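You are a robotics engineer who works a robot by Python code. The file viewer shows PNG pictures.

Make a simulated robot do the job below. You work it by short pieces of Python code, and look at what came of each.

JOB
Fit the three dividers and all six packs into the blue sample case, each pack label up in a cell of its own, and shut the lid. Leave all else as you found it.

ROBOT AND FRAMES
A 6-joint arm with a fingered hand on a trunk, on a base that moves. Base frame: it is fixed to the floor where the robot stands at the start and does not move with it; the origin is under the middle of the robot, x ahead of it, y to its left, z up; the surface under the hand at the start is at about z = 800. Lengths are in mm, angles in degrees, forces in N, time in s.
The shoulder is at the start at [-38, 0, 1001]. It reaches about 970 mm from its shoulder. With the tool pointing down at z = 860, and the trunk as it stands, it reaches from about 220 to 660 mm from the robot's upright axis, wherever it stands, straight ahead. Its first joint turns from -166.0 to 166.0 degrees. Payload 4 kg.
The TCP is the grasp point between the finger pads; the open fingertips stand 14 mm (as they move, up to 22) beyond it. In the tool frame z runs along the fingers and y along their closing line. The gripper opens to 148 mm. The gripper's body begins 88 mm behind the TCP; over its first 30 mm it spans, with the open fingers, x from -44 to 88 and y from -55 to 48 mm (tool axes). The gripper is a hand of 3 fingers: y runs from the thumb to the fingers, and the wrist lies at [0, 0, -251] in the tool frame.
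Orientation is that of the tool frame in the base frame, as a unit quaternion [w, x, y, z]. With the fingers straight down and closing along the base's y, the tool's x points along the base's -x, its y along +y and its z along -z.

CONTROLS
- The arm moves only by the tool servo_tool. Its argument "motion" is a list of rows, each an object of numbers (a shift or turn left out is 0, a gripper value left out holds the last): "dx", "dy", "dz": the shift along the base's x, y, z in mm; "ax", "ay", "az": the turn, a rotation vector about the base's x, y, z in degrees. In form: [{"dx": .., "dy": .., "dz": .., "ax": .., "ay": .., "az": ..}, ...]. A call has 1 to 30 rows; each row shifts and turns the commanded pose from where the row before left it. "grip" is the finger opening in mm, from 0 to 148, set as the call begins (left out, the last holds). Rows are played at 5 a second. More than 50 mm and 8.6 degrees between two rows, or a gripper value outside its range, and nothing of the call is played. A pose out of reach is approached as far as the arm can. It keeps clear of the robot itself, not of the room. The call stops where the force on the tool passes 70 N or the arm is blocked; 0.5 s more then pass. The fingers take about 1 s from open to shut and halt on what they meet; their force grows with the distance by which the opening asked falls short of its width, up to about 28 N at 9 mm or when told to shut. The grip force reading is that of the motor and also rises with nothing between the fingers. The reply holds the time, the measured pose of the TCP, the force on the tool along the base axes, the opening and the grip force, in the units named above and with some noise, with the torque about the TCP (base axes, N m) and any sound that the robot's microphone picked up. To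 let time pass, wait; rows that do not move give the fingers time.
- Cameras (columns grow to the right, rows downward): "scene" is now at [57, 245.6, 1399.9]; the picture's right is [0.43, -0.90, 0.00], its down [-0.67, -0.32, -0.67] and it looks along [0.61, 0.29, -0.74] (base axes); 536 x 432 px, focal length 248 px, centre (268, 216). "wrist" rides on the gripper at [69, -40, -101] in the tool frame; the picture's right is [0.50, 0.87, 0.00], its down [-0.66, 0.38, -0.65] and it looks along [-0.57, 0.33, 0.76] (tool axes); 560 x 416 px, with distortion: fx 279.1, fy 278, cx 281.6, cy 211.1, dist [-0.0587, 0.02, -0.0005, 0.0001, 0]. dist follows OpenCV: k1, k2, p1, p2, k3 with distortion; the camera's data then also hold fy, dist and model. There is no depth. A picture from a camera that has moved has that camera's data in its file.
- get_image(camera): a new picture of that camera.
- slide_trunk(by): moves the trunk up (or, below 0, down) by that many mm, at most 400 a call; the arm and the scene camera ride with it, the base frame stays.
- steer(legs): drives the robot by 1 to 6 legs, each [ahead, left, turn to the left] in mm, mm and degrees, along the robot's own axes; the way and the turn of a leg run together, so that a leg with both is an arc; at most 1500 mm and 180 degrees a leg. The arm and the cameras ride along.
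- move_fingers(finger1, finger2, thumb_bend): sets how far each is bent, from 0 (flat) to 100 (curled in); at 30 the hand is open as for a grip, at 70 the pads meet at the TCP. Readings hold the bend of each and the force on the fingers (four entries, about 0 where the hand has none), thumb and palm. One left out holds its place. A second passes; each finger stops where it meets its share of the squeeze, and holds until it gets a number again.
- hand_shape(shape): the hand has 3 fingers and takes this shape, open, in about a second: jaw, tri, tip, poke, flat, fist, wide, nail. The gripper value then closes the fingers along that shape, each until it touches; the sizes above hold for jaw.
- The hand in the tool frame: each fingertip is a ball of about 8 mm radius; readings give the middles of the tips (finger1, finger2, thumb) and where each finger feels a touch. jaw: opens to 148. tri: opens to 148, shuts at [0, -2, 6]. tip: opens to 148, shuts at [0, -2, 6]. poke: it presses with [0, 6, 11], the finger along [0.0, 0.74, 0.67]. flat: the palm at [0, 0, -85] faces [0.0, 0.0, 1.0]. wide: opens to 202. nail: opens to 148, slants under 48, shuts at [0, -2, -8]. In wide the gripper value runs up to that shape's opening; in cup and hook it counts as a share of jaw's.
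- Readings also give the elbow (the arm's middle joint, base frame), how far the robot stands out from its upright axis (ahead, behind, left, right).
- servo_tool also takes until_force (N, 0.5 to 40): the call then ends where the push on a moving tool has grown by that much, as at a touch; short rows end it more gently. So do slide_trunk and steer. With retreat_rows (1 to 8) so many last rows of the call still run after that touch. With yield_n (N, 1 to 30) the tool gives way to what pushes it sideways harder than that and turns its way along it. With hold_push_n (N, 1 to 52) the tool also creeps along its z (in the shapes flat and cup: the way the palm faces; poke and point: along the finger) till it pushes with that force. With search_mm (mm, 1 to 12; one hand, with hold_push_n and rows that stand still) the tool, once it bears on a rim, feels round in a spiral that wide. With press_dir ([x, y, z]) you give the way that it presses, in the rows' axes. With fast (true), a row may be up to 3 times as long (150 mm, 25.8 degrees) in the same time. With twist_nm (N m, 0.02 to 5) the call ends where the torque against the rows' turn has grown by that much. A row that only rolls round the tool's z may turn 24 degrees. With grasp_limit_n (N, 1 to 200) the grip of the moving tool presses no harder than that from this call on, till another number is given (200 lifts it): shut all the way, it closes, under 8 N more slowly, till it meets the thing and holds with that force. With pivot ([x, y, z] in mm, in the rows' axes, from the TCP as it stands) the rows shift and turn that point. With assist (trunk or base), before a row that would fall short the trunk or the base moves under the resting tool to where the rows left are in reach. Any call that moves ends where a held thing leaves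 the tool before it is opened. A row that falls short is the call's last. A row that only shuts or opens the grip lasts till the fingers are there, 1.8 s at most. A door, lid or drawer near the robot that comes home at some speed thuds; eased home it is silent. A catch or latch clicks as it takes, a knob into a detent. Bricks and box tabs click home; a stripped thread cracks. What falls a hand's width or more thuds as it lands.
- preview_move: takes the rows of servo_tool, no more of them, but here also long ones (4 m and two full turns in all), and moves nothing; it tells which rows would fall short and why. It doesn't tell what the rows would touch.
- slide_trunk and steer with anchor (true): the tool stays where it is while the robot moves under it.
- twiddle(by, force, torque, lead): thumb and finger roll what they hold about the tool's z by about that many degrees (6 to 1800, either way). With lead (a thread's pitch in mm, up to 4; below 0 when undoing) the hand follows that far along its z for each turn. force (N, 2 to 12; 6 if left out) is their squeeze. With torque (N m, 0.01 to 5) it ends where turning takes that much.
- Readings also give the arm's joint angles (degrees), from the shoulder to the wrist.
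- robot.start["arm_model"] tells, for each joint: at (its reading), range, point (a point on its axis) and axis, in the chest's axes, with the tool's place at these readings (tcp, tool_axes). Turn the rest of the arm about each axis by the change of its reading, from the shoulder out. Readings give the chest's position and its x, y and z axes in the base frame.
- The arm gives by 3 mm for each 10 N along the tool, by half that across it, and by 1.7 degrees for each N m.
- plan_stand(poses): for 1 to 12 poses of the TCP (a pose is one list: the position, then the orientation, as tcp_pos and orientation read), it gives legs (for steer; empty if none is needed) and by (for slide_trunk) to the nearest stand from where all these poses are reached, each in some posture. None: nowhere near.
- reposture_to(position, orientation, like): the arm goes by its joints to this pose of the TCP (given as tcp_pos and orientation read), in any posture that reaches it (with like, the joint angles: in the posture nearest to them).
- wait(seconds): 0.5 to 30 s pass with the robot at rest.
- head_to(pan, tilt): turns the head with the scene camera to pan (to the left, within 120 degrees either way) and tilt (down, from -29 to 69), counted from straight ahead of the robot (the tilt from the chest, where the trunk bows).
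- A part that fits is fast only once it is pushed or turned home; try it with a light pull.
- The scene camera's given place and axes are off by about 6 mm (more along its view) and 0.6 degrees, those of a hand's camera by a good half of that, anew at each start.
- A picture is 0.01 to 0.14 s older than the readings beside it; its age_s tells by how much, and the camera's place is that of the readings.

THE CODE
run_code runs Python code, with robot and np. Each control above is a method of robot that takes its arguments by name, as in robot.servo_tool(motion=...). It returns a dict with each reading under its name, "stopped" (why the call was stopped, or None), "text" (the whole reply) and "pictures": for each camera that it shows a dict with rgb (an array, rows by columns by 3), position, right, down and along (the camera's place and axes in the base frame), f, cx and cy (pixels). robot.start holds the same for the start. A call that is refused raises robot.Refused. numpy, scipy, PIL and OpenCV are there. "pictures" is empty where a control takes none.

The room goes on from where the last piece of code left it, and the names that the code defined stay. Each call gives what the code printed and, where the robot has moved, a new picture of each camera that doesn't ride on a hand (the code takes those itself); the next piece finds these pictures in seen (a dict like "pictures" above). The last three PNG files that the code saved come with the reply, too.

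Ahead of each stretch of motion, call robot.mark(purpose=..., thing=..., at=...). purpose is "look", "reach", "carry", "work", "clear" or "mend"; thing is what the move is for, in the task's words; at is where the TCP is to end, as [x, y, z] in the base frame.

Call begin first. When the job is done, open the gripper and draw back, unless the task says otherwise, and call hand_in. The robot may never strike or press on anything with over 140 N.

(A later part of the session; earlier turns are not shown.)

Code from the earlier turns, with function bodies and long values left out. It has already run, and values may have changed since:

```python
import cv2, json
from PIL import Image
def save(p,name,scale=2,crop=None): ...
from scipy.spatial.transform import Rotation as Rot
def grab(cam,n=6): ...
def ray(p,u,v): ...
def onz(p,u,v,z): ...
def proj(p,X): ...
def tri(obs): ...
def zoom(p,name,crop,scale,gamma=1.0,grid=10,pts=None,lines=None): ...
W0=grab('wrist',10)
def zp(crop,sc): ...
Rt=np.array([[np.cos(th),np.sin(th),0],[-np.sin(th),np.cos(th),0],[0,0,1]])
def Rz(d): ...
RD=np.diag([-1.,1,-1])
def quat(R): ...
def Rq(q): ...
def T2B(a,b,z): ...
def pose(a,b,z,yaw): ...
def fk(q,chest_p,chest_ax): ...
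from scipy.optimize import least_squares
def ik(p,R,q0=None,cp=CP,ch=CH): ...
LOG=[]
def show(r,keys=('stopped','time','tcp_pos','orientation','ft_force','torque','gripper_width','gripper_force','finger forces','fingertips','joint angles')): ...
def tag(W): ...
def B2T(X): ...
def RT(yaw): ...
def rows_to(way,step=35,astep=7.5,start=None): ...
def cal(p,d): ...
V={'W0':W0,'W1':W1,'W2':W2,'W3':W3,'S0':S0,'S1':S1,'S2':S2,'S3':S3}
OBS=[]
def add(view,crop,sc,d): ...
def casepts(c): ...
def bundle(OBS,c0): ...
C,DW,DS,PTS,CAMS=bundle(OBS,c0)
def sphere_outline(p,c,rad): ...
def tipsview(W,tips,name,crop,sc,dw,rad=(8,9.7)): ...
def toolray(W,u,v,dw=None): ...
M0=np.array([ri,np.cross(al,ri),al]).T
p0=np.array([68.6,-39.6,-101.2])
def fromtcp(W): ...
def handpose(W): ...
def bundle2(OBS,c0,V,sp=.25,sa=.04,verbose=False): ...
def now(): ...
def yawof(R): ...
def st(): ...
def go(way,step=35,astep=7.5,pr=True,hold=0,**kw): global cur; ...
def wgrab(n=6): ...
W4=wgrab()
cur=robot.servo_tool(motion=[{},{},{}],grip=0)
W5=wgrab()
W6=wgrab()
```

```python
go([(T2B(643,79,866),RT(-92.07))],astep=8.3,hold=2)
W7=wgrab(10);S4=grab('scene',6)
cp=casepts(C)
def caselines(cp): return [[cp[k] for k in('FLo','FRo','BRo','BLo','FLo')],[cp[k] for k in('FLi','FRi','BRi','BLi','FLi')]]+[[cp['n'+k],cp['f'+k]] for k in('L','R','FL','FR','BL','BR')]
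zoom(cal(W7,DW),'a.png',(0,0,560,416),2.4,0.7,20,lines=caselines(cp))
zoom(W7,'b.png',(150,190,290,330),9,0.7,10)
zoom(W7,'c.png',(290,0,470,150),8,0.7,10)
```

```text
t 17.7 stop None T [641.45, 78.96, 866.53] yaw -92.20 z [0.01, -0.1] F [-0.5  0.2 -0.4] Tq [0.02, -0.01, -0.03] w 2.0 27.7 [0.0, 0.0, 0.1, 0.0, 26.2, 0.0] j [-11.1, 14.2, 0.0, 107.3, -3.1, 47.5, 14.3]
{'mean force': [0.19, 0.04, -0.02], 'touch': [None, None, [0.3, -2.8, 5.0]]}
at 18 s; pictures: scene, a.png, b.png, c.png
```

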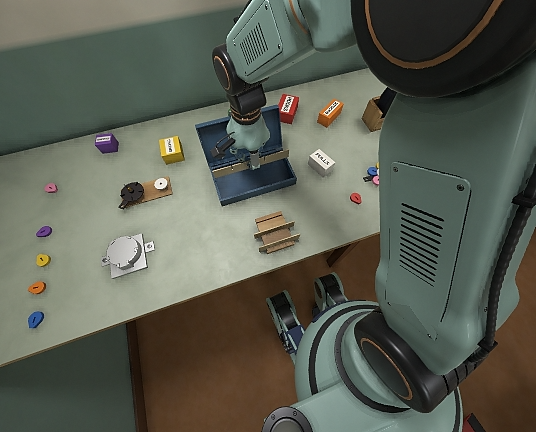

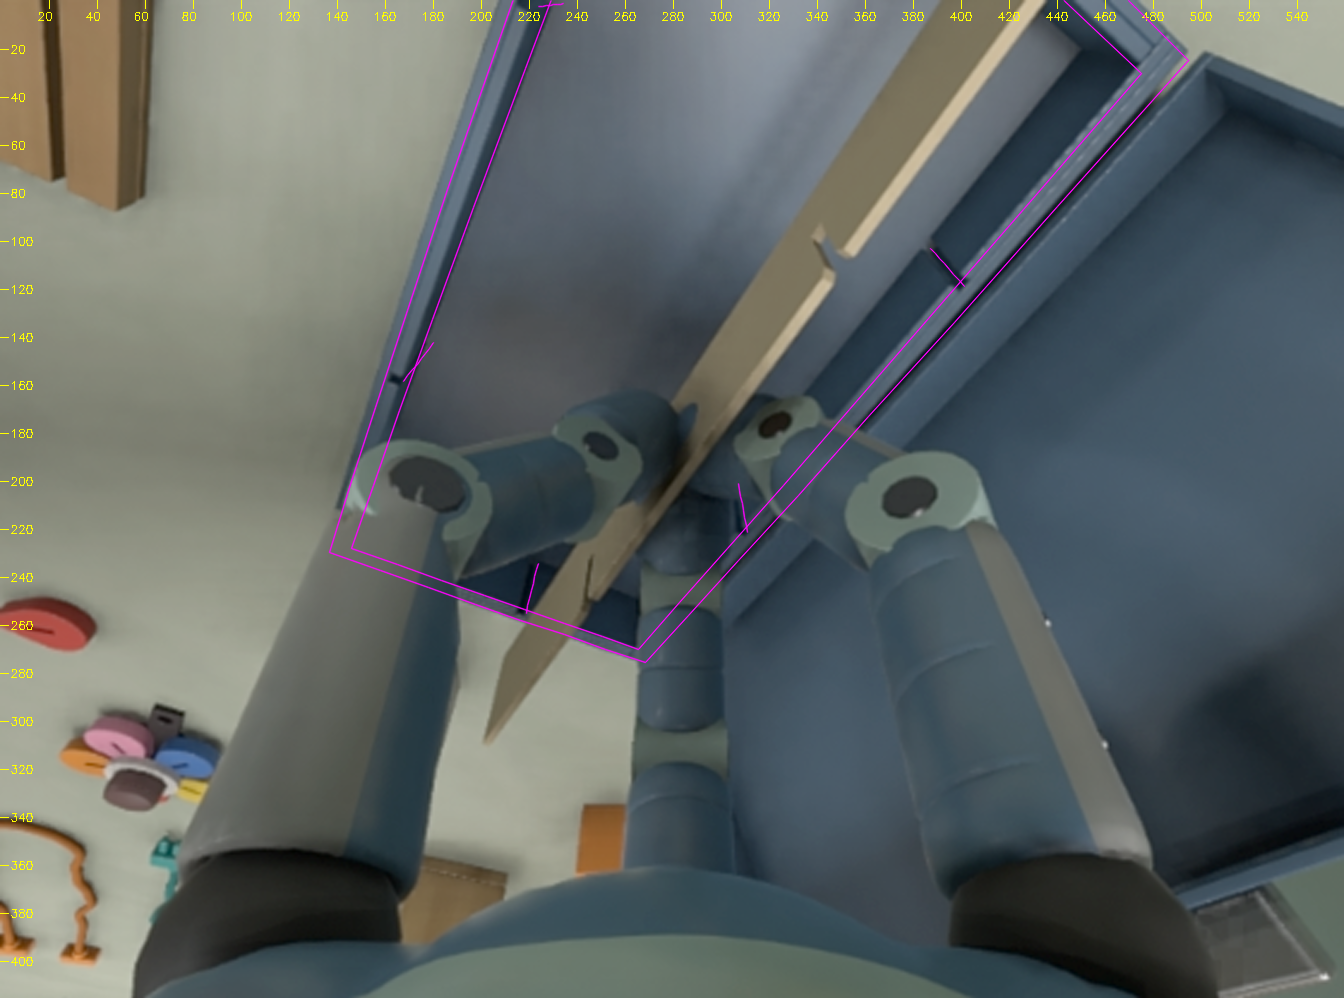

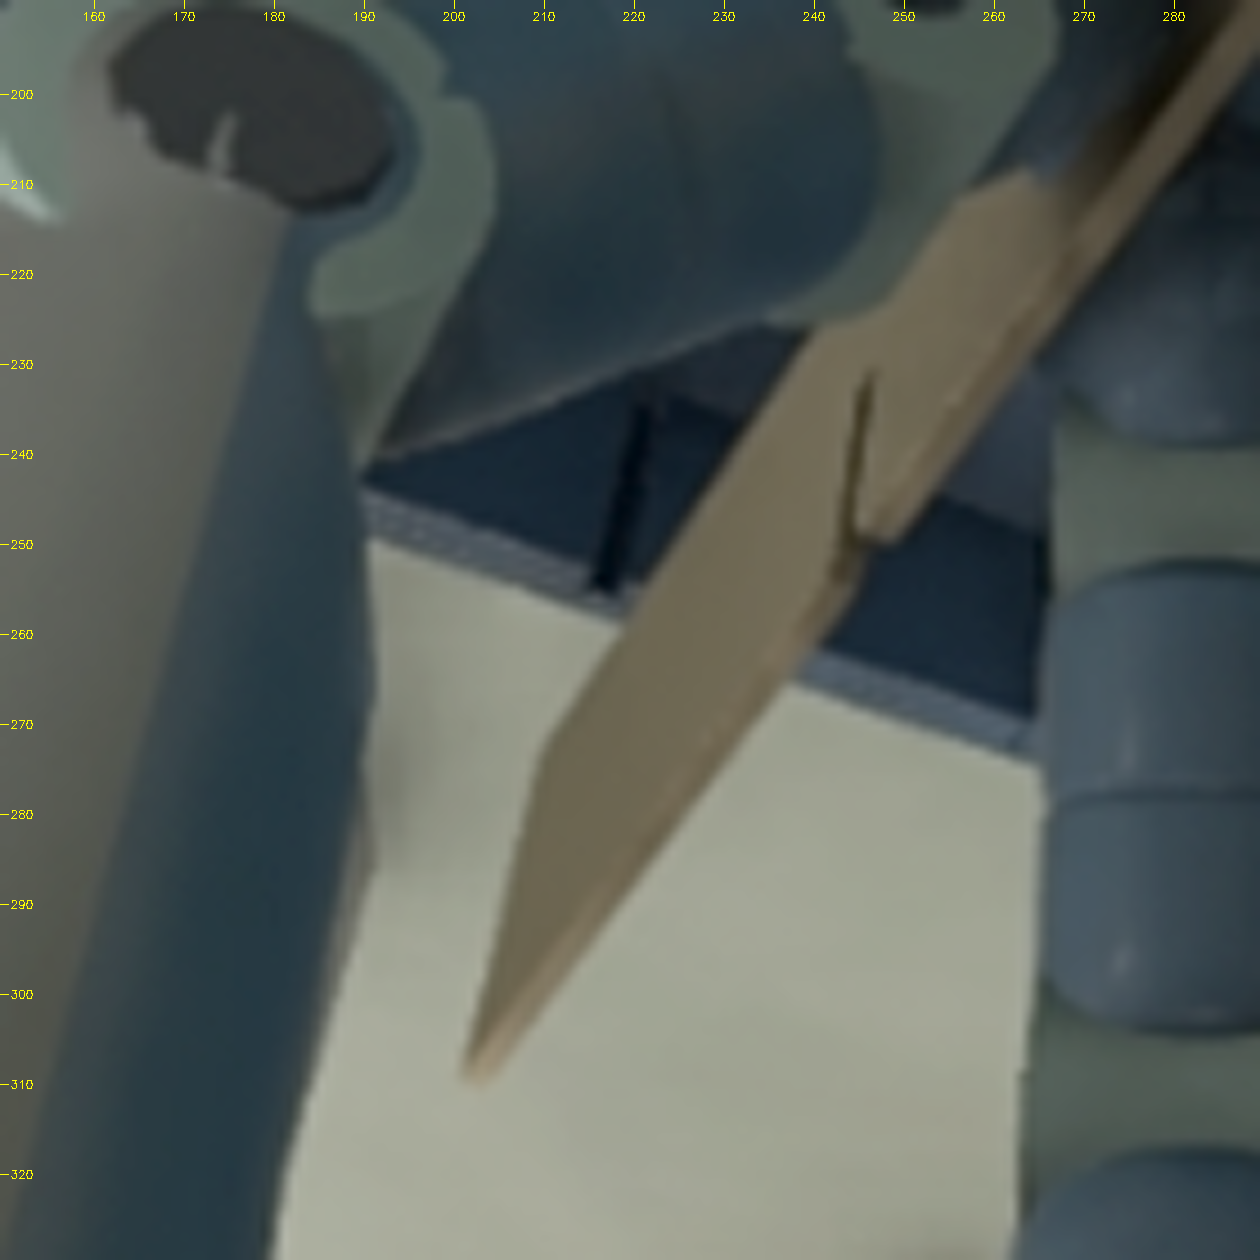

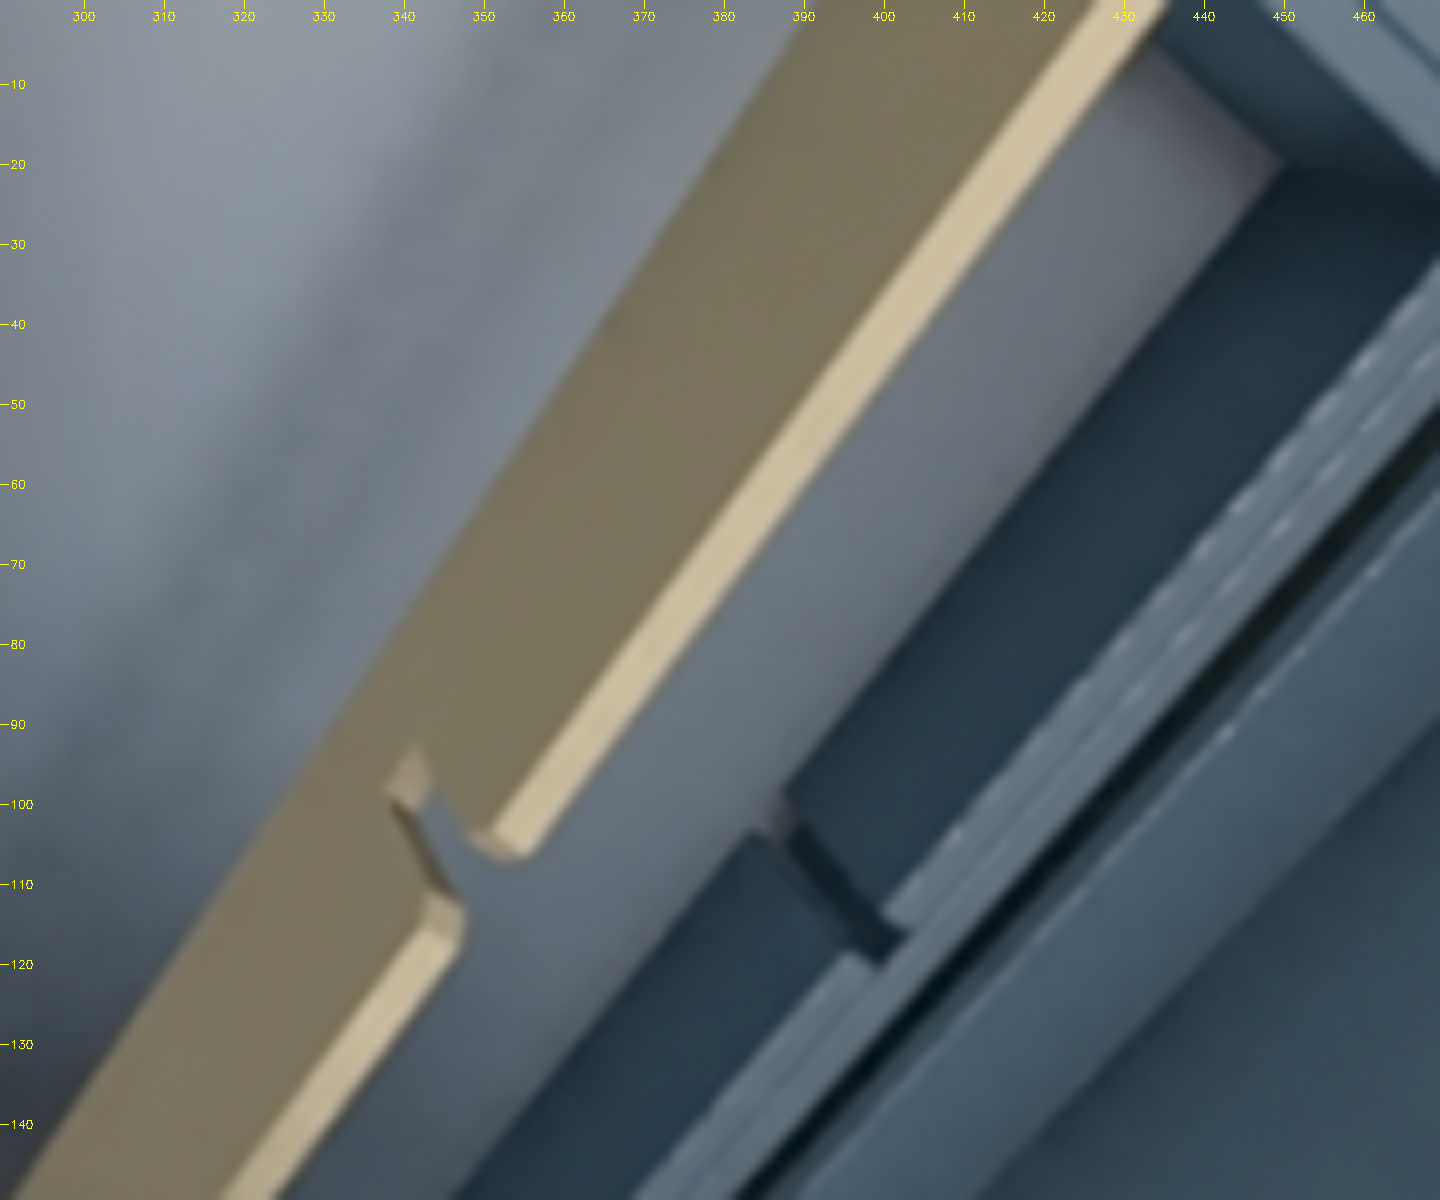

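```python
zoom(W6,'a.png',(70,55,240,245),7,0.6,10)
zoom(W4,'b.png',(40,0,160,275),5,0.6,10)
im1=cv2.resize((255*(W7['rgb'][0:50,440:520]/255)**.6).astype(np.uint8),None,fx=10,fy=10,interpolation=cv2.INTER_CUBIC)
im2=cv2.resize((255*(W7['rgb'][130:180,130:210]/255)**.6).astype(np.uint8),None,fx=10,fy=10,interpolation=cv2.INTER_CUBIC)
im3=cv2.resize((255*(W6['rgb'][225:295,290:370]/255)**.6).astype(np.uint8),None,fx=10,fy=10,interpolation=cv2.INTER_CUBIC)
Image.fromarray(np.vstack([im1,im2,im3])).save('c.png')
```

```text
at 18 s; pictures: a.png, b.png, c.png
```

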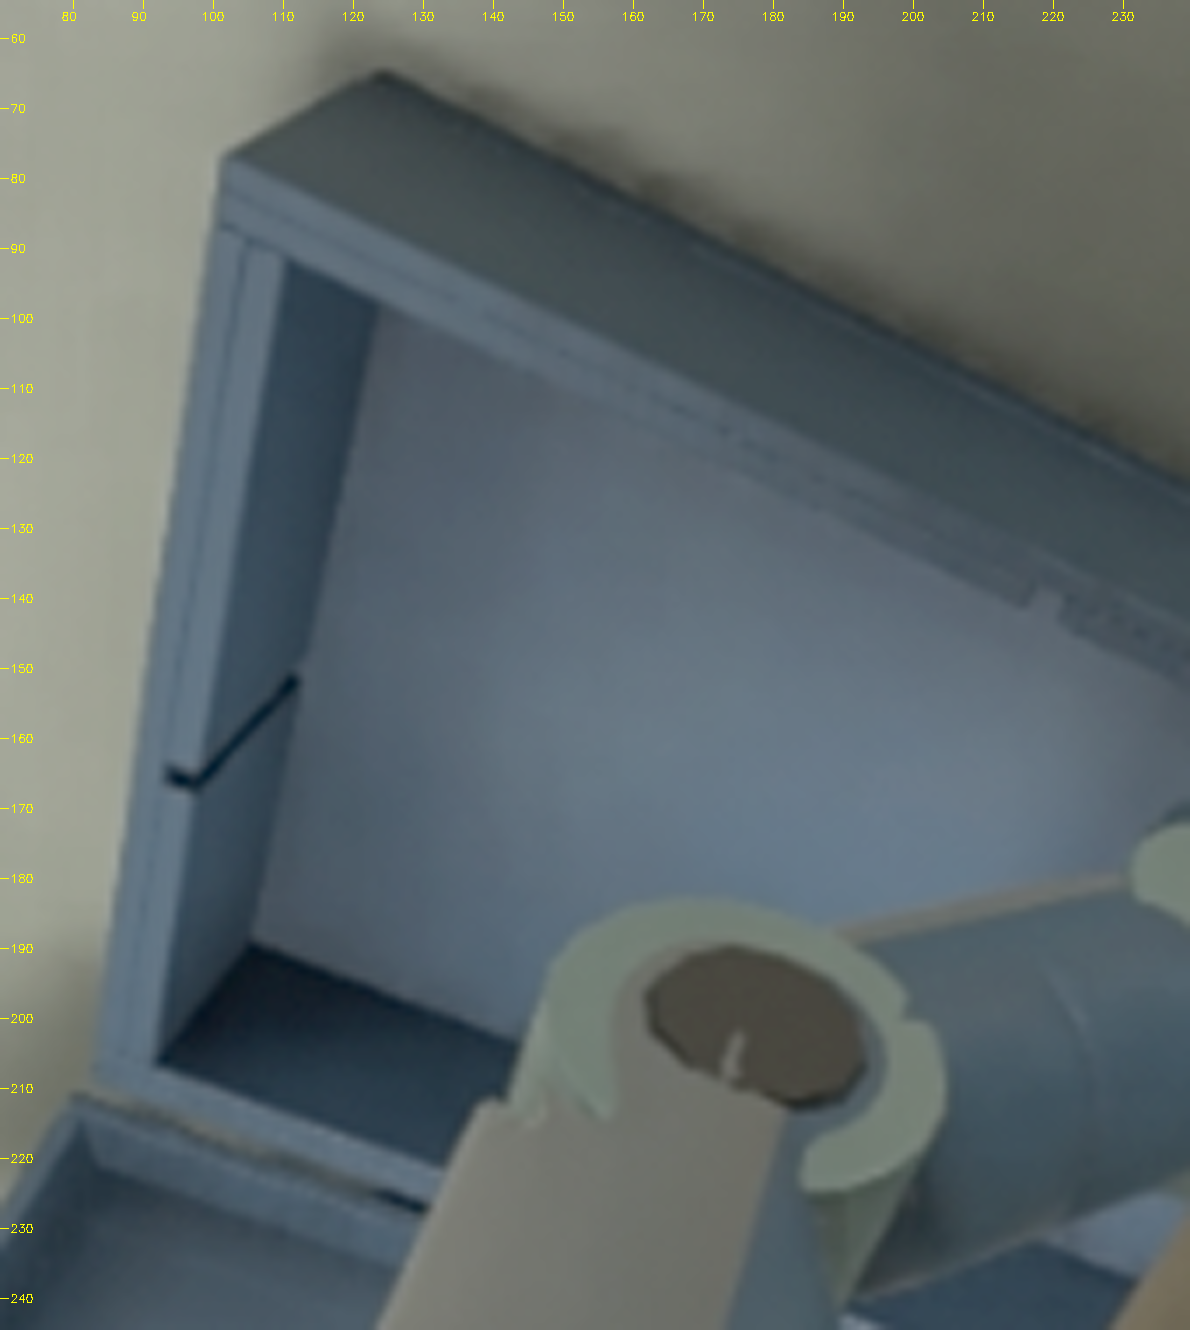

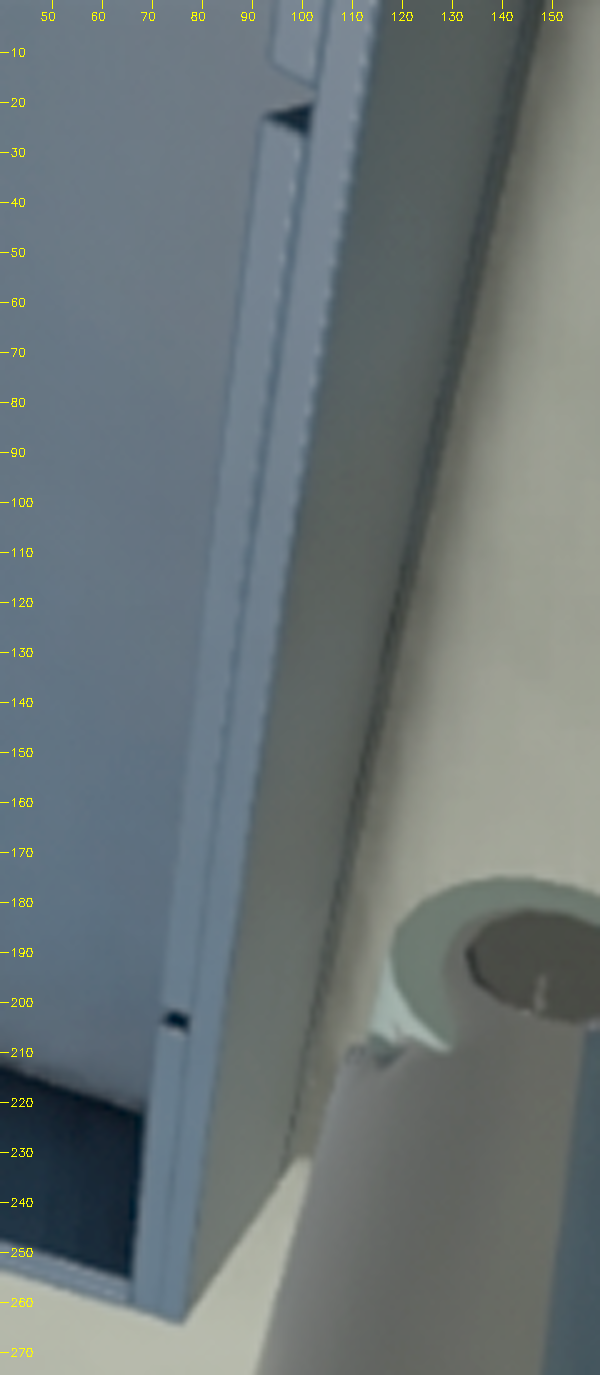

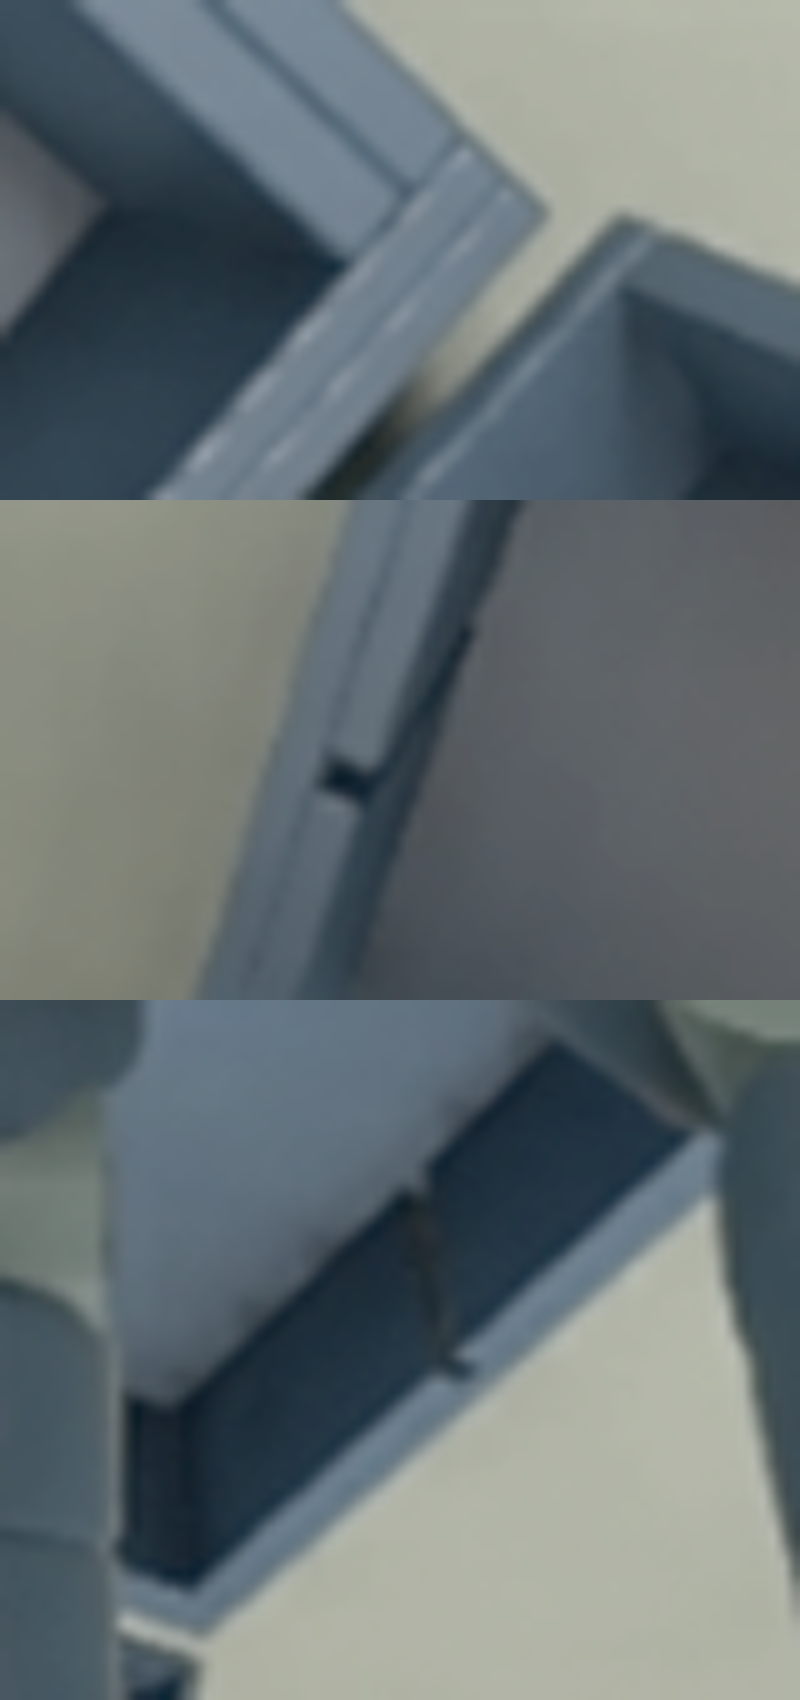

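```python
V.update(W4=W4,W6=W6,W7=W7)
add('W6',(70,55),7,{'FRo':(223,156),'FRb':(384,68),'FRi':(287,259),'BRi':(157,1063),'BRo':(91,1081),'BRf':(250,942),'nR':(179,778),'fR':(299,680),'nFR':(1045,602)})
add('W4',(40,0),5,{'nFR':(289,100),'nFL':(176,1020),'FLo':(183,1324),'FLi':(131,1279)})
add('W7',(440,0),10,{'BLo':(549,211),'BLi':(347,265),'BLf':(109,206)})
add('W7',(130,80),10,{'nFR':(347,780)})
add('W6',(290,125),10,{'nL':(452,1366),'fL':(416,1177),'BLo':(202,1638),'BLi':(192,1591),'BLf':(176,1410)})
add('W7',(290,0),8,{'nBL':(880,941),'fBL':(767,811)})
add('W7',(150,190),9,{'nR':(602,584),'fR':(646,392)})
add('W4',(0,0),2.4,{'lgL':(484,735),'s1L':(794,720),'s1R':(1130,455),'s2R':(1001,370),'s1Rb':(1057,374),'s2Rb':(939,295),'s1Lb':(781,633)})
OBS=[o for o in OBS if not(o[0]=='W0' and o[1]=='BRf')]
C,DW,DS,PTS,CAMS=bundle(OBS,C)
```

```text
{'ca': (632.68, 0.29), 'cb': (79.77, 0.27), 'phi': (-1.99, 0.11), 'A': (54.62, 0.14), 'B': (104.72, 0.23), 'zr': (826.91, 2.99), 'zf': (804.83, 3.01), 'zt': (798.86, 3.06), 't': (5.72, 0.09), 'ga': (7.96, 0.16), 'gL': (52.08, 0.18), 'gR': (-34.09, 0.16)}
dw [-0.01, -0.85, -2.8, 0.03, -0.01, -0.15] [0.33, 1.91, 2.22, 0.07, 0.09, 0.09] ds [4.76, 2.44, 0.6, -0.65, 0.25, 0.39] rms 0.31309085232691725
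  big W1 fBR [ 0.2 -1.2]
  big S0 FRo [0.2 1. ]
  big S0 lidL [0.1 1.2]
  big S2 FLo [-0.9  1. ]
  big W6 fR [ 0.3 -1. ]
disc [697.5 318.8 816.1]
latL [746.5  95.2 942.1]
latR [744.5  56.5 942.6]
lgL [501.9 186.5 831.4]
lgLb [502.1 188.6 800. ]
lgR [495.  -17.  830.7]
lgsL [499.4 119.1 831.4]
lgsR [496.2  32.1 831.9]
lidL [732.7 182.2 933.7]
lidR [734.6 -30.8 929.6]
s1L [430.  138.9 831.3]
s1Lb [430.2 139.  801.2]
s1R [426.7  35.3 832.2]
s1Rb [426.6  35.6 801.6]
s2L [465.1 137.3 832. ]
s2Lb [465.2 138.5 800.2]
s2R [461.4  34.1 832.4]
s2Rb [461.3  34.8 800. ]
y1 [763.9 241.8 836.4]
y2 [769.2 294.5 836.2]
y3 [834.6 292.3 832.3]
y4 [825.2 237.2 836.2]
at 18 s; pictures: none, as the robot has not moved
```

```python
from scipy.ndimage import map_coordinates,gaussian_filter
def edge_obs(p,A,B,n=20,win=2.5,thr=2.5,mask=None):
    img=p['rgb'].astype(float)**.8*3
    ts=np.linspace(0,1,n);X=A[None]+(B-A)[None]*ts[:,None]
    q=proj(p,X);q2=proj(p,X+(B-A)/np.linalg.norm(B-A)*.1);t=q2-q;t/=np.linalg.norm(t,axis=1)[:,None];nr=np.c_[-t[:,1],t[:,0]]
    s=np.arange(-win-1,win+1.01,.125);out=[]
    H,Wd=img.shape[:2]
    for i in range(n):
        if (X[i]-p['position'])@p['along']<20: continue
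        if not(4<q[i,0]<Wd-5 and 4<q[i,1]<H-5): continue
        if mask is not None and mask[int(q[i,1]),int(q[i,0])]: continue
        pr=0
        for dt in(-1,0,1):
            xy=q[i]+s[:,None]*nr[i]+dt*t[i]
            pr=pr+np.stack([map_coordinates(img[...,c],[xy[:,1],xy[:,0]],order=1) for c in range(3)],1)/3
        g=np.linalg.norm(pr[8:]-pr[:-8],axis=1);sc=s[4:-4]
        k=np.argmax(g)
        if g[k]<thr or k<2 or k>len(g)-3: continue
        l=k
        while l>0 and g[l-1]>.6*g[k] : l-=1
        h=k
        while h<len(g)-1 and g[h+1]>.6*g[k]: h+=1
        w=g[l:h+1]-.6*g[k];off=(w*sc[l:h+1]).sum()/w.sum()
        out.append((ts[i],q[i]+off*nr[i],nr[i]))
    return out
def toolcam(dw):
    return cal({'position':p0,'right':M0[:,0],'down':M0[:,1],'along':M0[:,2],**{k:W0[k] for k in('f','fy','cx','cy','dist')}},dw)
# plate frame: x along, y thickness, z down from top edge
def plate(x):
    Q=Rot.from_rotvec(np.radians(x[3:6])).as_matrix()
    return lambda *v:Q@(np.array(v,float)-[0,0,10])+x[:3]+[0,0,10]
zb=zp((150,190),9);zc=zp((290,0),8)
def lg_pts(x):
    F=plate(x);L,h,t,s1,s2,sw,sd=x[6:]
    return [(F(-L/2,-t/2,0),zb(461,1076)),(F(-L/2,t/2,0),zb(491,1088)),(F(-L/2,-t/2,h),zb(542,748)),
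            (F(s1+sw/2,-t/2,sd),zc(414,742)),(F(s1-sw/2,-t/2,sd),zc(388,792)),(F(s2,0,0),zb(862,563)),(F(s1,0,0),zc(474,890)),(F(s2-sw/2,-t/2,sd),zb(866,380))]
def lg_edges(x):
    F=plate(x);L,h,t,s1,s2,sw,sd=x[6:]
    return [(F(25,-t/2,h),F(95,-t/2,h)),(F(-98,-t/2,h),F(-45,-t/2,h)),(F(58,-t/2,0),F(85,-t/2,0)),(F(58,t/2,0),F(85,t/2,0)),(F(28,-t/2,0),F(47,-t/2,0)),(F(28,t/2,0),F(47,t/2,0)),(F(-98,t/2,0),F(-42,t/2,0)),(F(-L/2,-t/2,3),F(-L/2,-t/2,h-3))]
def fit_generic(x,pts,edges,cams,prior,iters=3,win=2.5,n=14):
    for it in range(iters):
        E=[(j,c,edge_obs(c,A,B,n,win)) for c in cams for j,(A,B) in enumerate(edges(x))] if it>0 else []
        def f(x):
            r=[(proj(cams[0],X)[0]-uv)/.4 for X,uv in pts(x)]
            ed=edges(x)
            for j,c,ob in E:
                if ob:
                    A,B=ed[j];ts=np.array([o[0] for o in ob]);q=proj(c,A+(B-A)*ts[:,None])
                    r.append(((q-np.array([o[1] for o in ob]))*np.array([o[2] for o in ob])).sum(1)/.6)
            return np.r_[np.concatenate(r),prior(x)]
        s=least_squares(f,x,loss='soft_l1',x_scale='jac');x=s.x
    sd=np.sqrt(np.diag(np.linalg.inv(s.jac.T@s.jac)))
    print('x',np.round(x,2).tolist(),'\nsd',np.round(sd,2).tolist(),'rms',np.sqrt((s.fun**2).mean()),len(s.fun))
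    return x
TC=toolcam(DW)
cams=[dict(TC,rgb=W7['rgb']),dict(TC,rgb=W6['rgb'])]
x0=np.array([0,-1.6,-5,0,0,0,203.6,31.3,2.4,52.4,-34.4,3.2,15.])
prior=lambda x:np.r_[(x[6]-203.6)/.4,(x[7]-31.3)/.5,(x[9]-52.3)/.3,(x[10]+34.3)/.3,x[3]/3,(x[1]+1.6)/1]
XL=fit_generic(x0,lg_pts,lg_edges,cams,prior)
zoom(cams[0],'a.png',(180,0,450,330),4,0.7,20,lines=lg_edges(XL))
F=plate(XL);L,h=XL[6:8]
cpp=casepts(C)
for nm,v in(('L',F(L/2,0,h)),('R',F(-L/2,0,h))): print(nm,v,np.round(B2T(W7['tcp']+W7['R']@v),2).tolist(),np.round(B2T(cpp['n'+nm]),2).tolist())
```

```text
x [-2.23, -1.06, -4.45, -0.56, -1.17, 0.08, 203.56, 30.92, 2.07, 52.36, -34.41, 2.65, 15.88] 
sd [0.42, 0.26, 0.65, 0.23, 0.3, 0.11, 0.4, 0.39, 0.05, 0.3, 0.29, 0.33, 0.42] rms 0.7106638163289585 239
L [99.1 -0.7 28.5] [644.55, 177.97, 837.81] [644.14, 179.93, 826.91]
R [-104.4   -1.    24.4] [636.45, -25.38, 842.33] [637.14, -20.95, 826.91]
at 18 s; pictures: a.png
```

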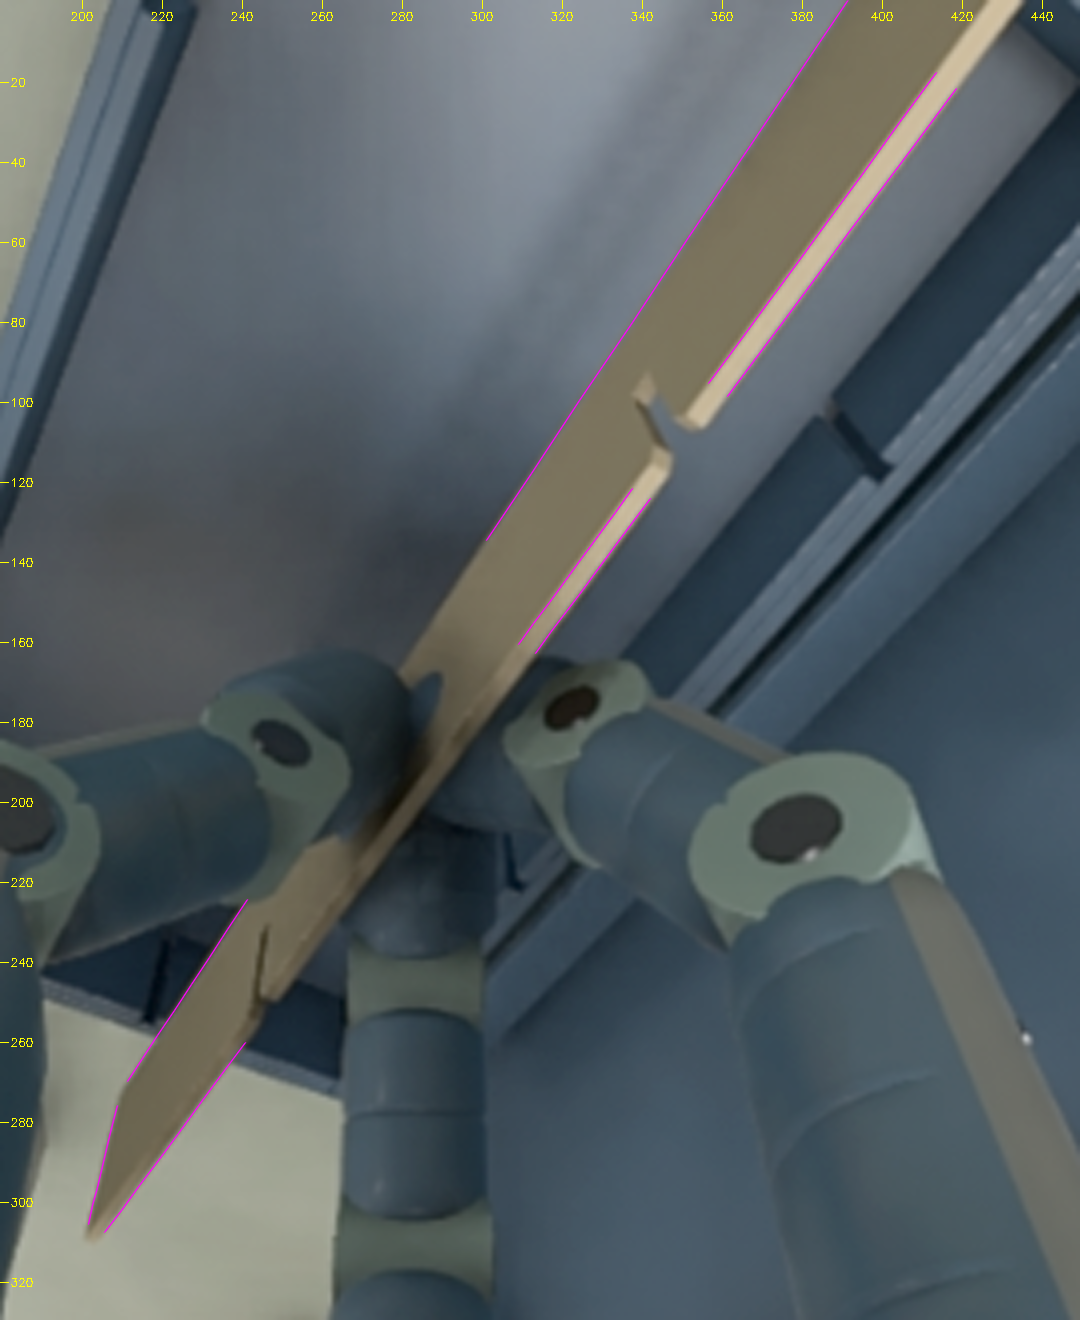

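```python
def RC(): return Rz(25+C[2])
def C2B(a,b,z): return Rt.T@np.array([C[0],C[1],0])+RC()@np.array([a,b,z])
def B2C(X): return RC().T@(np.array(X)-Rt.T@np.array([C[0],C[1],0]))
def Rax(ax,d): return Rot.from_euler(ax,d,degrees=True).as_matrix()
def hand_for(x,vp,target,Rplate):
    Q=Rot.from_rotvec(np.radians(x[3:6])).as_matrix()
    R=Rplate@Q.T
    return target-R@plate(x)(*vp),R
def corners(x,pose=None):
    p,R=pose if pose is not None else now();F=plate(x);L,h=x[6:8]
    return [np.round(B2C(p+R@F(s*L/2,0,h)),2).tolist() for s in(-1,1)]
ga=C[9];zr=C[5]
Rp=lambda tilt,yaw=0:RC()@Rz(yaw)@Rax('x',tilt)@Rz(-90)@RD
tp=hand_for(XL,(-XL[6]/2,0,XL[7]),C2B(ga,-XL[6]/2+1.2,zr+2.5),Rp(1.3))
go([(*tp,4)],astep=1,hold=3)
print(ga,zr,corners(XL))
W8=wgrab(10)
zoom(W8,'b.png',(180,235,250,315),14,0.6,10)
zoom(cal(W8,DW),'a.png',(0,0,560,416),2.4,0.7,20,lines=caselines(casepts(C)))
```

```text
t 19.0 stop None T [643.39, 81.24, 858.68] yaw -91.71 z [-0.5, 2.63] F [-0.6  0.1 -0.3] Tq [-0.01, -0.03, 0.0] w 2.0 27.8 [0.0, 0.1, 0.1, 0.0, 26.2, 0.0] j [-9.9, 15.1, 0.0, 107.4, 0.9, 46.5, 9.9]
{'mean force': [0.04, -0.21, 0.23], 'touch': [None, None, [0.1, -2.6, 5.0]]}
7.9646751049632005 826.9095717008237 [[9.86, -101.35, 829.57], [9.21, 102.14, 834.7]]
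at 19 s; pictures: scene, b.png, a.png
```

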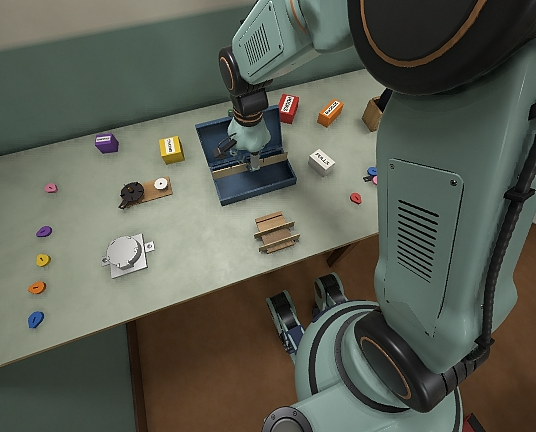

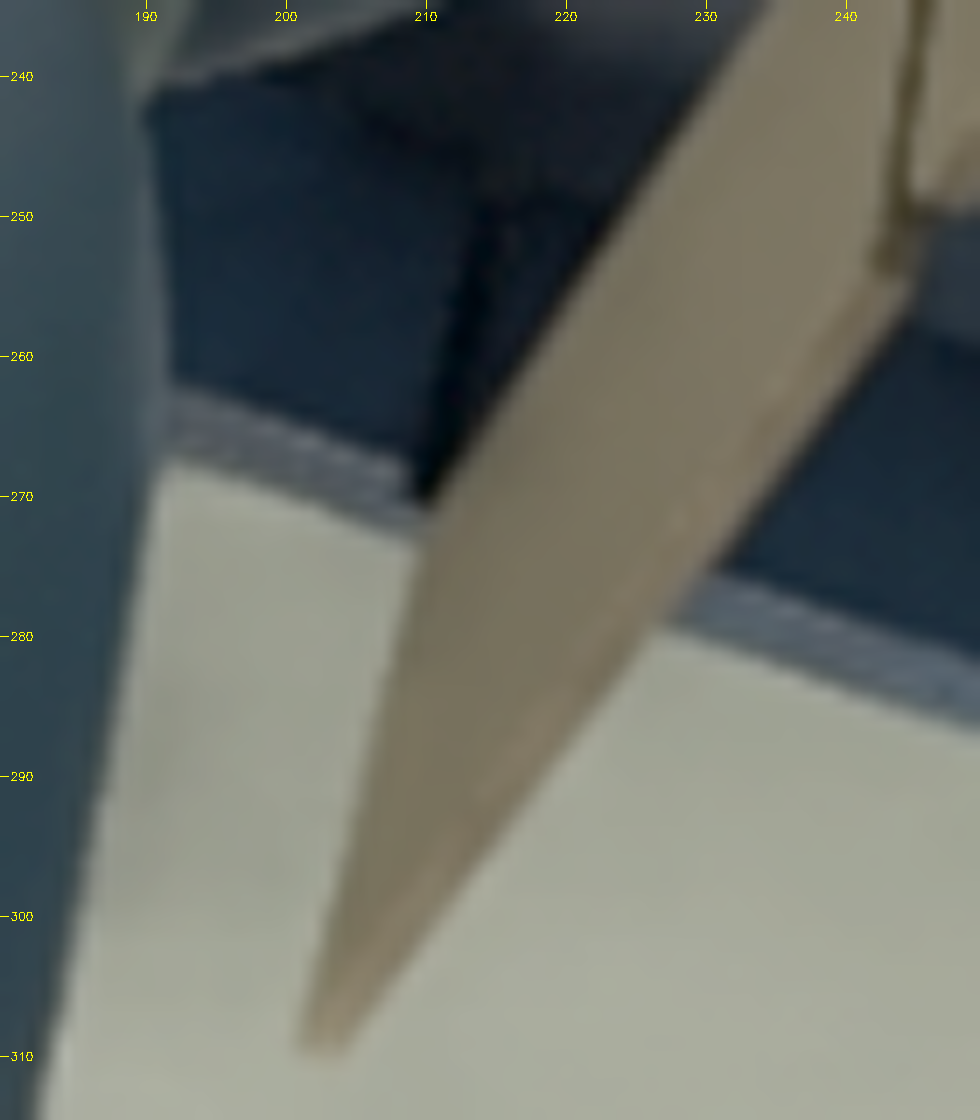

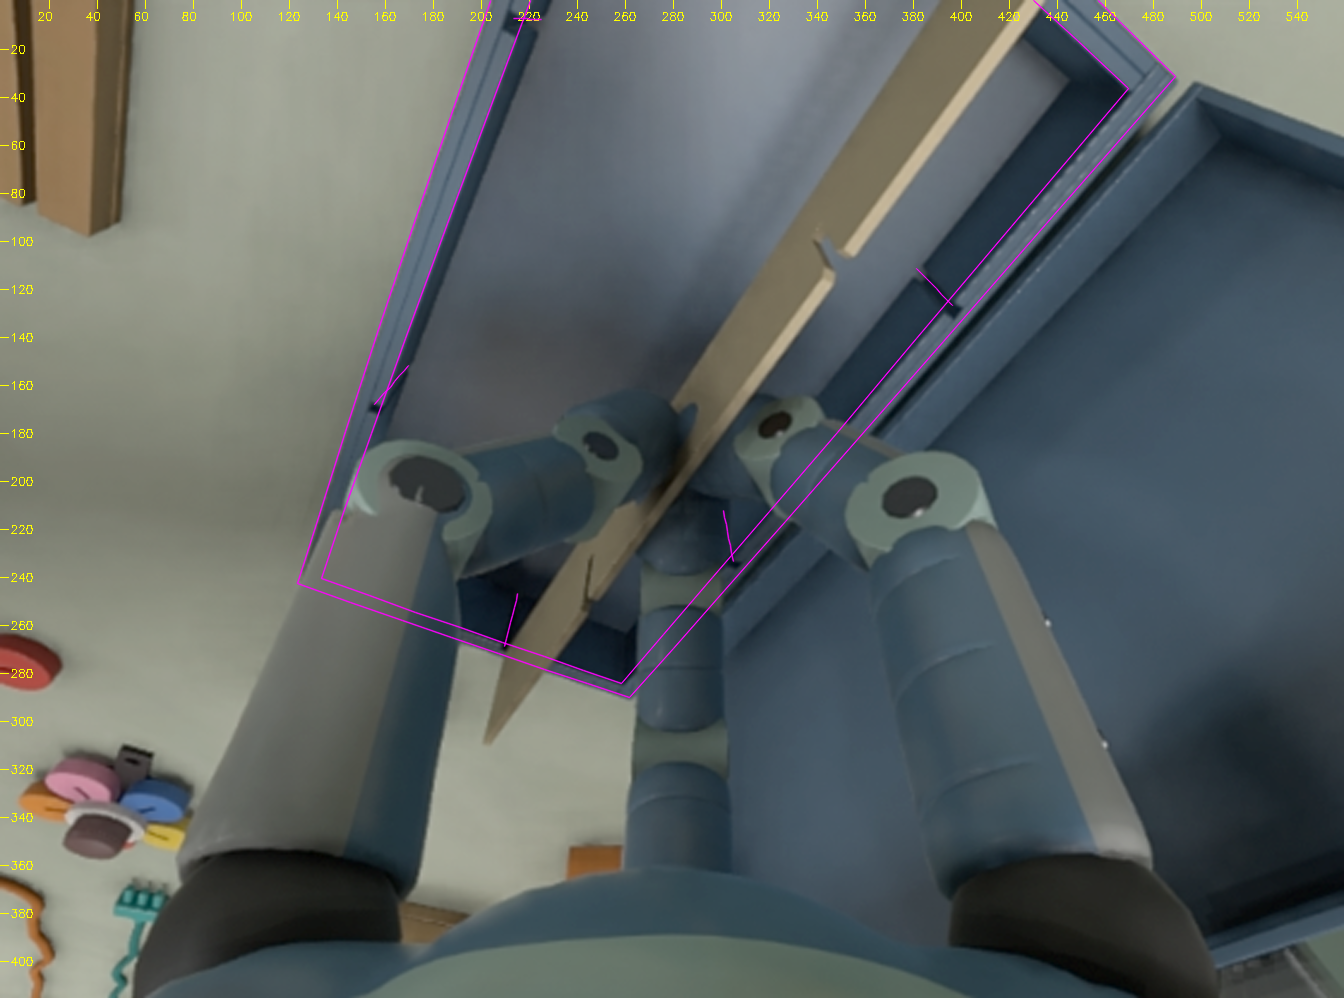

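```python
def polymask(polys,sc=2.4,dil=3):
    m=np.zeros((416,560),np.uint8)
    for P_ in polys: cv2.fillPoly(m,[np.round(np.array(P_,float)/sc).astype(np.int32)],1)
    return cv2.dilate(m,np.ones((2*dil+1,2*dil+1),np.uint8))>0
HANDC=[[(178,865),(330,515),(345,480),(375,445),(420,438),(465,452),(560,432),(570,408),(640,388),(680,400),(700,480),(640,505),(600,540),(462,580),(460,680),(420,880),(400,900),(400,1000),(130,1000),(135,940)],
 [(700,480),(750,392),(815,398),(825,422),(905,452),(965,460),(995,530),(1150,860),(1220,1000),(950,1000),(950,905),(920,870),(868,575),(775,515),(735,500)],
 [(635,500),(735,500),(735,870),(622,870)],[(400,940),(620,865),(740,865),(950,940),(950,1000),(400,1000)]]
def platepoly(x):
    F=plate(x);L,h,t=x[6:9];L1=min(L/2,88-x[0])
    pts=np.array([F(a_,b_,c_) for a_ in np.linspace(-L/2,L1,12) for b_ in(-t/2,t/2) for c_ in(0,h)])
    return cv2.convexHull((proj(TC,pts)*2.4).astype(np.float32))[:,0]
MASKL=polymask(HANDC+[platepoly(XL)])
# dims: A,B,ta,tb,rim-floor,rim-table
def case_edges(d,cam):
    A,B,ta,tb,hf,ht=d[:6];z=0;E=[];ca,cb=cam[:2]
    a,b=A-ta,B-tb
    for s in(-1,1):
        E.append(((s*A,-B+3,0),(s*A,B-3,0),True));E.append(((-A+3,s*B,0),(A-3,s*B,0),True))
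        E.append(((s*a,-b+3,0),(s*a,b-3,0),s*ca<a-6));E.append(((-a+3,s*b,0),(a-3,s*b,0),s*cb<b-6))
        E.append(((s*a,-b+3,-hf),(s*a,b-3,-hf),s*ca<a-15));E.append(((-a+3,s*b,-hf),(a-3,s*b,-hf),s*cb<b-15))
    return [(np.array(p_),np.array(q_),v) for p_,q_,v in E]
def case_pts(d):
    A,B,ta,tb,hf,ht,ga,gL,gR=d;P_={}
    for fa,sa in(('F',-1),('B',1)):
        for fb,sb in(('L',1),('R',-1)):
            P_[fa+fb+'o']=(sa*A,sb*B,0);P_[fa+fb+'b']=(sa*A,sb*B,-ht);P_[fa+fb+'i']=(sa*(A-ta),sb*(B-tb),0);P_[fa+fb+'f']=(sa*(A-ta),sb*(B-tb),-hf)
            g=gL if sb>0 else gR
            P_['n'+fa+fb]=(sa*(A-ta+1.5),g,0);P_['f'+fa+fb]=(sa*(A-ta),g,-hf)
    for fb,sb in(('L',1),('R',-1)):
        P_['n'+fb]=(ga,sb*(B-tb+1.5),0);P_['f'+fb]=(ga,sb*(B-tb),-hf)
    return {k:np.array(v) for k,v in P_.items()}
def incase(W):
    p=cal(W,DW);q=dict(p);q['position']=B2C(p['position'])-[0,0,C[5]]
    for k in('right','down','along'): q[k]=RC().T@p[k]
    return q
def visible(cam,X,d):
    A,B,ta,tb,hf=d[:5]
    if X[2]>-.5: return True
    Y=X+(cam-X)*(0-X[2])/(cam[2]-X[2])
    return abs(Y[0])<A-ta-1 and abs(Y[1])<B-tb-1
def collect(c,d,mask,win,n=40):
    out=[]
    for j,(A_,B_,v) in enumerate(case_edges(d,c['position'])):
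        if not v: continue
        ob=[o for o in edge_obs(c,A_,B_,n,win,6,mask) if visible(c['position'],A_+(B_-A_)*o[0],d)]
        if ob: out.append((j,np.array([o[0] for o in ob]),np.array([o[1] for o in ob]),np.array([o[2] for o in ob])))
    return out
def eres(c,d,E,sig=.7):
    ed=case_edges(d,c['position']);r=[np.zeros(0)]
    for j,ts,uv,nr in E:
        A_,B_,_=ed[j];r.append(((proj(c,A_+(B_-A_)*ts[:,None])-uv)*nr).sum(1)/sig)
    return np.concatenate(r)
D=np.array([C[3],C[4],C[8],C[8],C[5]-C[6],C[5]-C[7],C[9],C[10],C[11]])
def locate(W,mask,picks={},wins=(3.5,2,1.5),pr=True):
    c0_=incase(W);x=np.zeros(6);PP=case_pts(D)
    for win in wins:
        E=collect(cal(c0_,x),D,mask,win)
        def f(x):
            c=cal(c0_,x)
            return np.r_[eres(c,D,E),np.ravel([(proj(c,PP[k])[0]-uv)/.3 for k,uv in picks.items()]),x/[1,1,1,.2,.2,.2]]
        s=least_squares(f,x,loss='cauchy');x=s.x
    c=cal(c0_,x)
    if pr: print('loc',np.round(x,2).tolist(),'n',len(s.fun),'rms %.2f'%np.sqrt((s.fun**2).mean()),[(j,len(ts),round(float(np.median(eres(c,D,[(j,ts,uv,nr)],1))),2)) for j,ts,uv,nr in E])
    return c
def hand_in_case(c):
    M=np.array([c['right'],c['down'],c['along']]).T;Mt=np.array([TC['right'],TC['down'],TC['along']]).T
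    R=M@Mt.T;return c['position']-R@TC['position'],R
def dlines(d):
    P_=case_pts(d);return caselines(P_)+[[P_[k] for k in('FLf','FRf','BRf','BLf','FLf')]]
def ends(x,c):
    p,R=hand_in_case(c);F=plate(x);L,h=x[6:8]
    return [np.round(p+R@F(s*L/2,0,h),2).tolist() for s in(-1,1)]
for W in(W6,W7,W8):
    c=locate(W,MASKL);print(ends(XL,c))
zoom(c,'a.png',(120,0,520,310),3.3,0.7,20,lines=dlines(D))
```

```text
loc [-0.1, 0.27, 0.2, -0.0, -0.08, -0.03] n 249 rms 0.50 [(0, 18, 0.03), (1, 40, -0.18), (3, 40, -0.06), (5, 35, 0.51), (6, 12, -0.51), (7, 27, 0.1), (8, 13, -0.03), (9, 29, 0.02), (10, 7, 0.62), (11, 22, -0.48)]
[[36.37, -0.23, 32.13], [-167.15, 0.18, 28.06]]
loc [1.31, -0.7, 0.57, -0.11, -0.22, -0.12] n 167 rms 0.56 [(0, 22, 0.14), (1, 12, -0.11), (2, 21, 0.12), (3, 12, 0.23), (4, 23, -0.33), (5, 1, 0.84), (6, 20, -0.46), (7, 4, -0.04), (8, 17, -0.04), (9, 6, 0.17), (10, 19, 0.64), (11, 4, -0.98)]
[[7.96, -104.68, 15.08], [9.16, 98.8, 9.8]]
loc [0.6, -1.72, 0.17, -0.24, -0.25, -0.13] n 176 rms 0.61 [(0, 25, 0.13), (1, 12, -0.08), (2, 19, 0.09), (3, 13, 0.14), (4, 23, -0.35), (5, 5, 0.96), (6, 19, -0.44), (7, 7, -0.04), (8, 16, -0.08), (9, 9, 0.23), (10, 17, 0.68), (11, 5, -1.05)]
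[[9.32, -100.82, 2.41], [8.86, 102.7, 6.32]]
at 19 s; pictures: a.png
```

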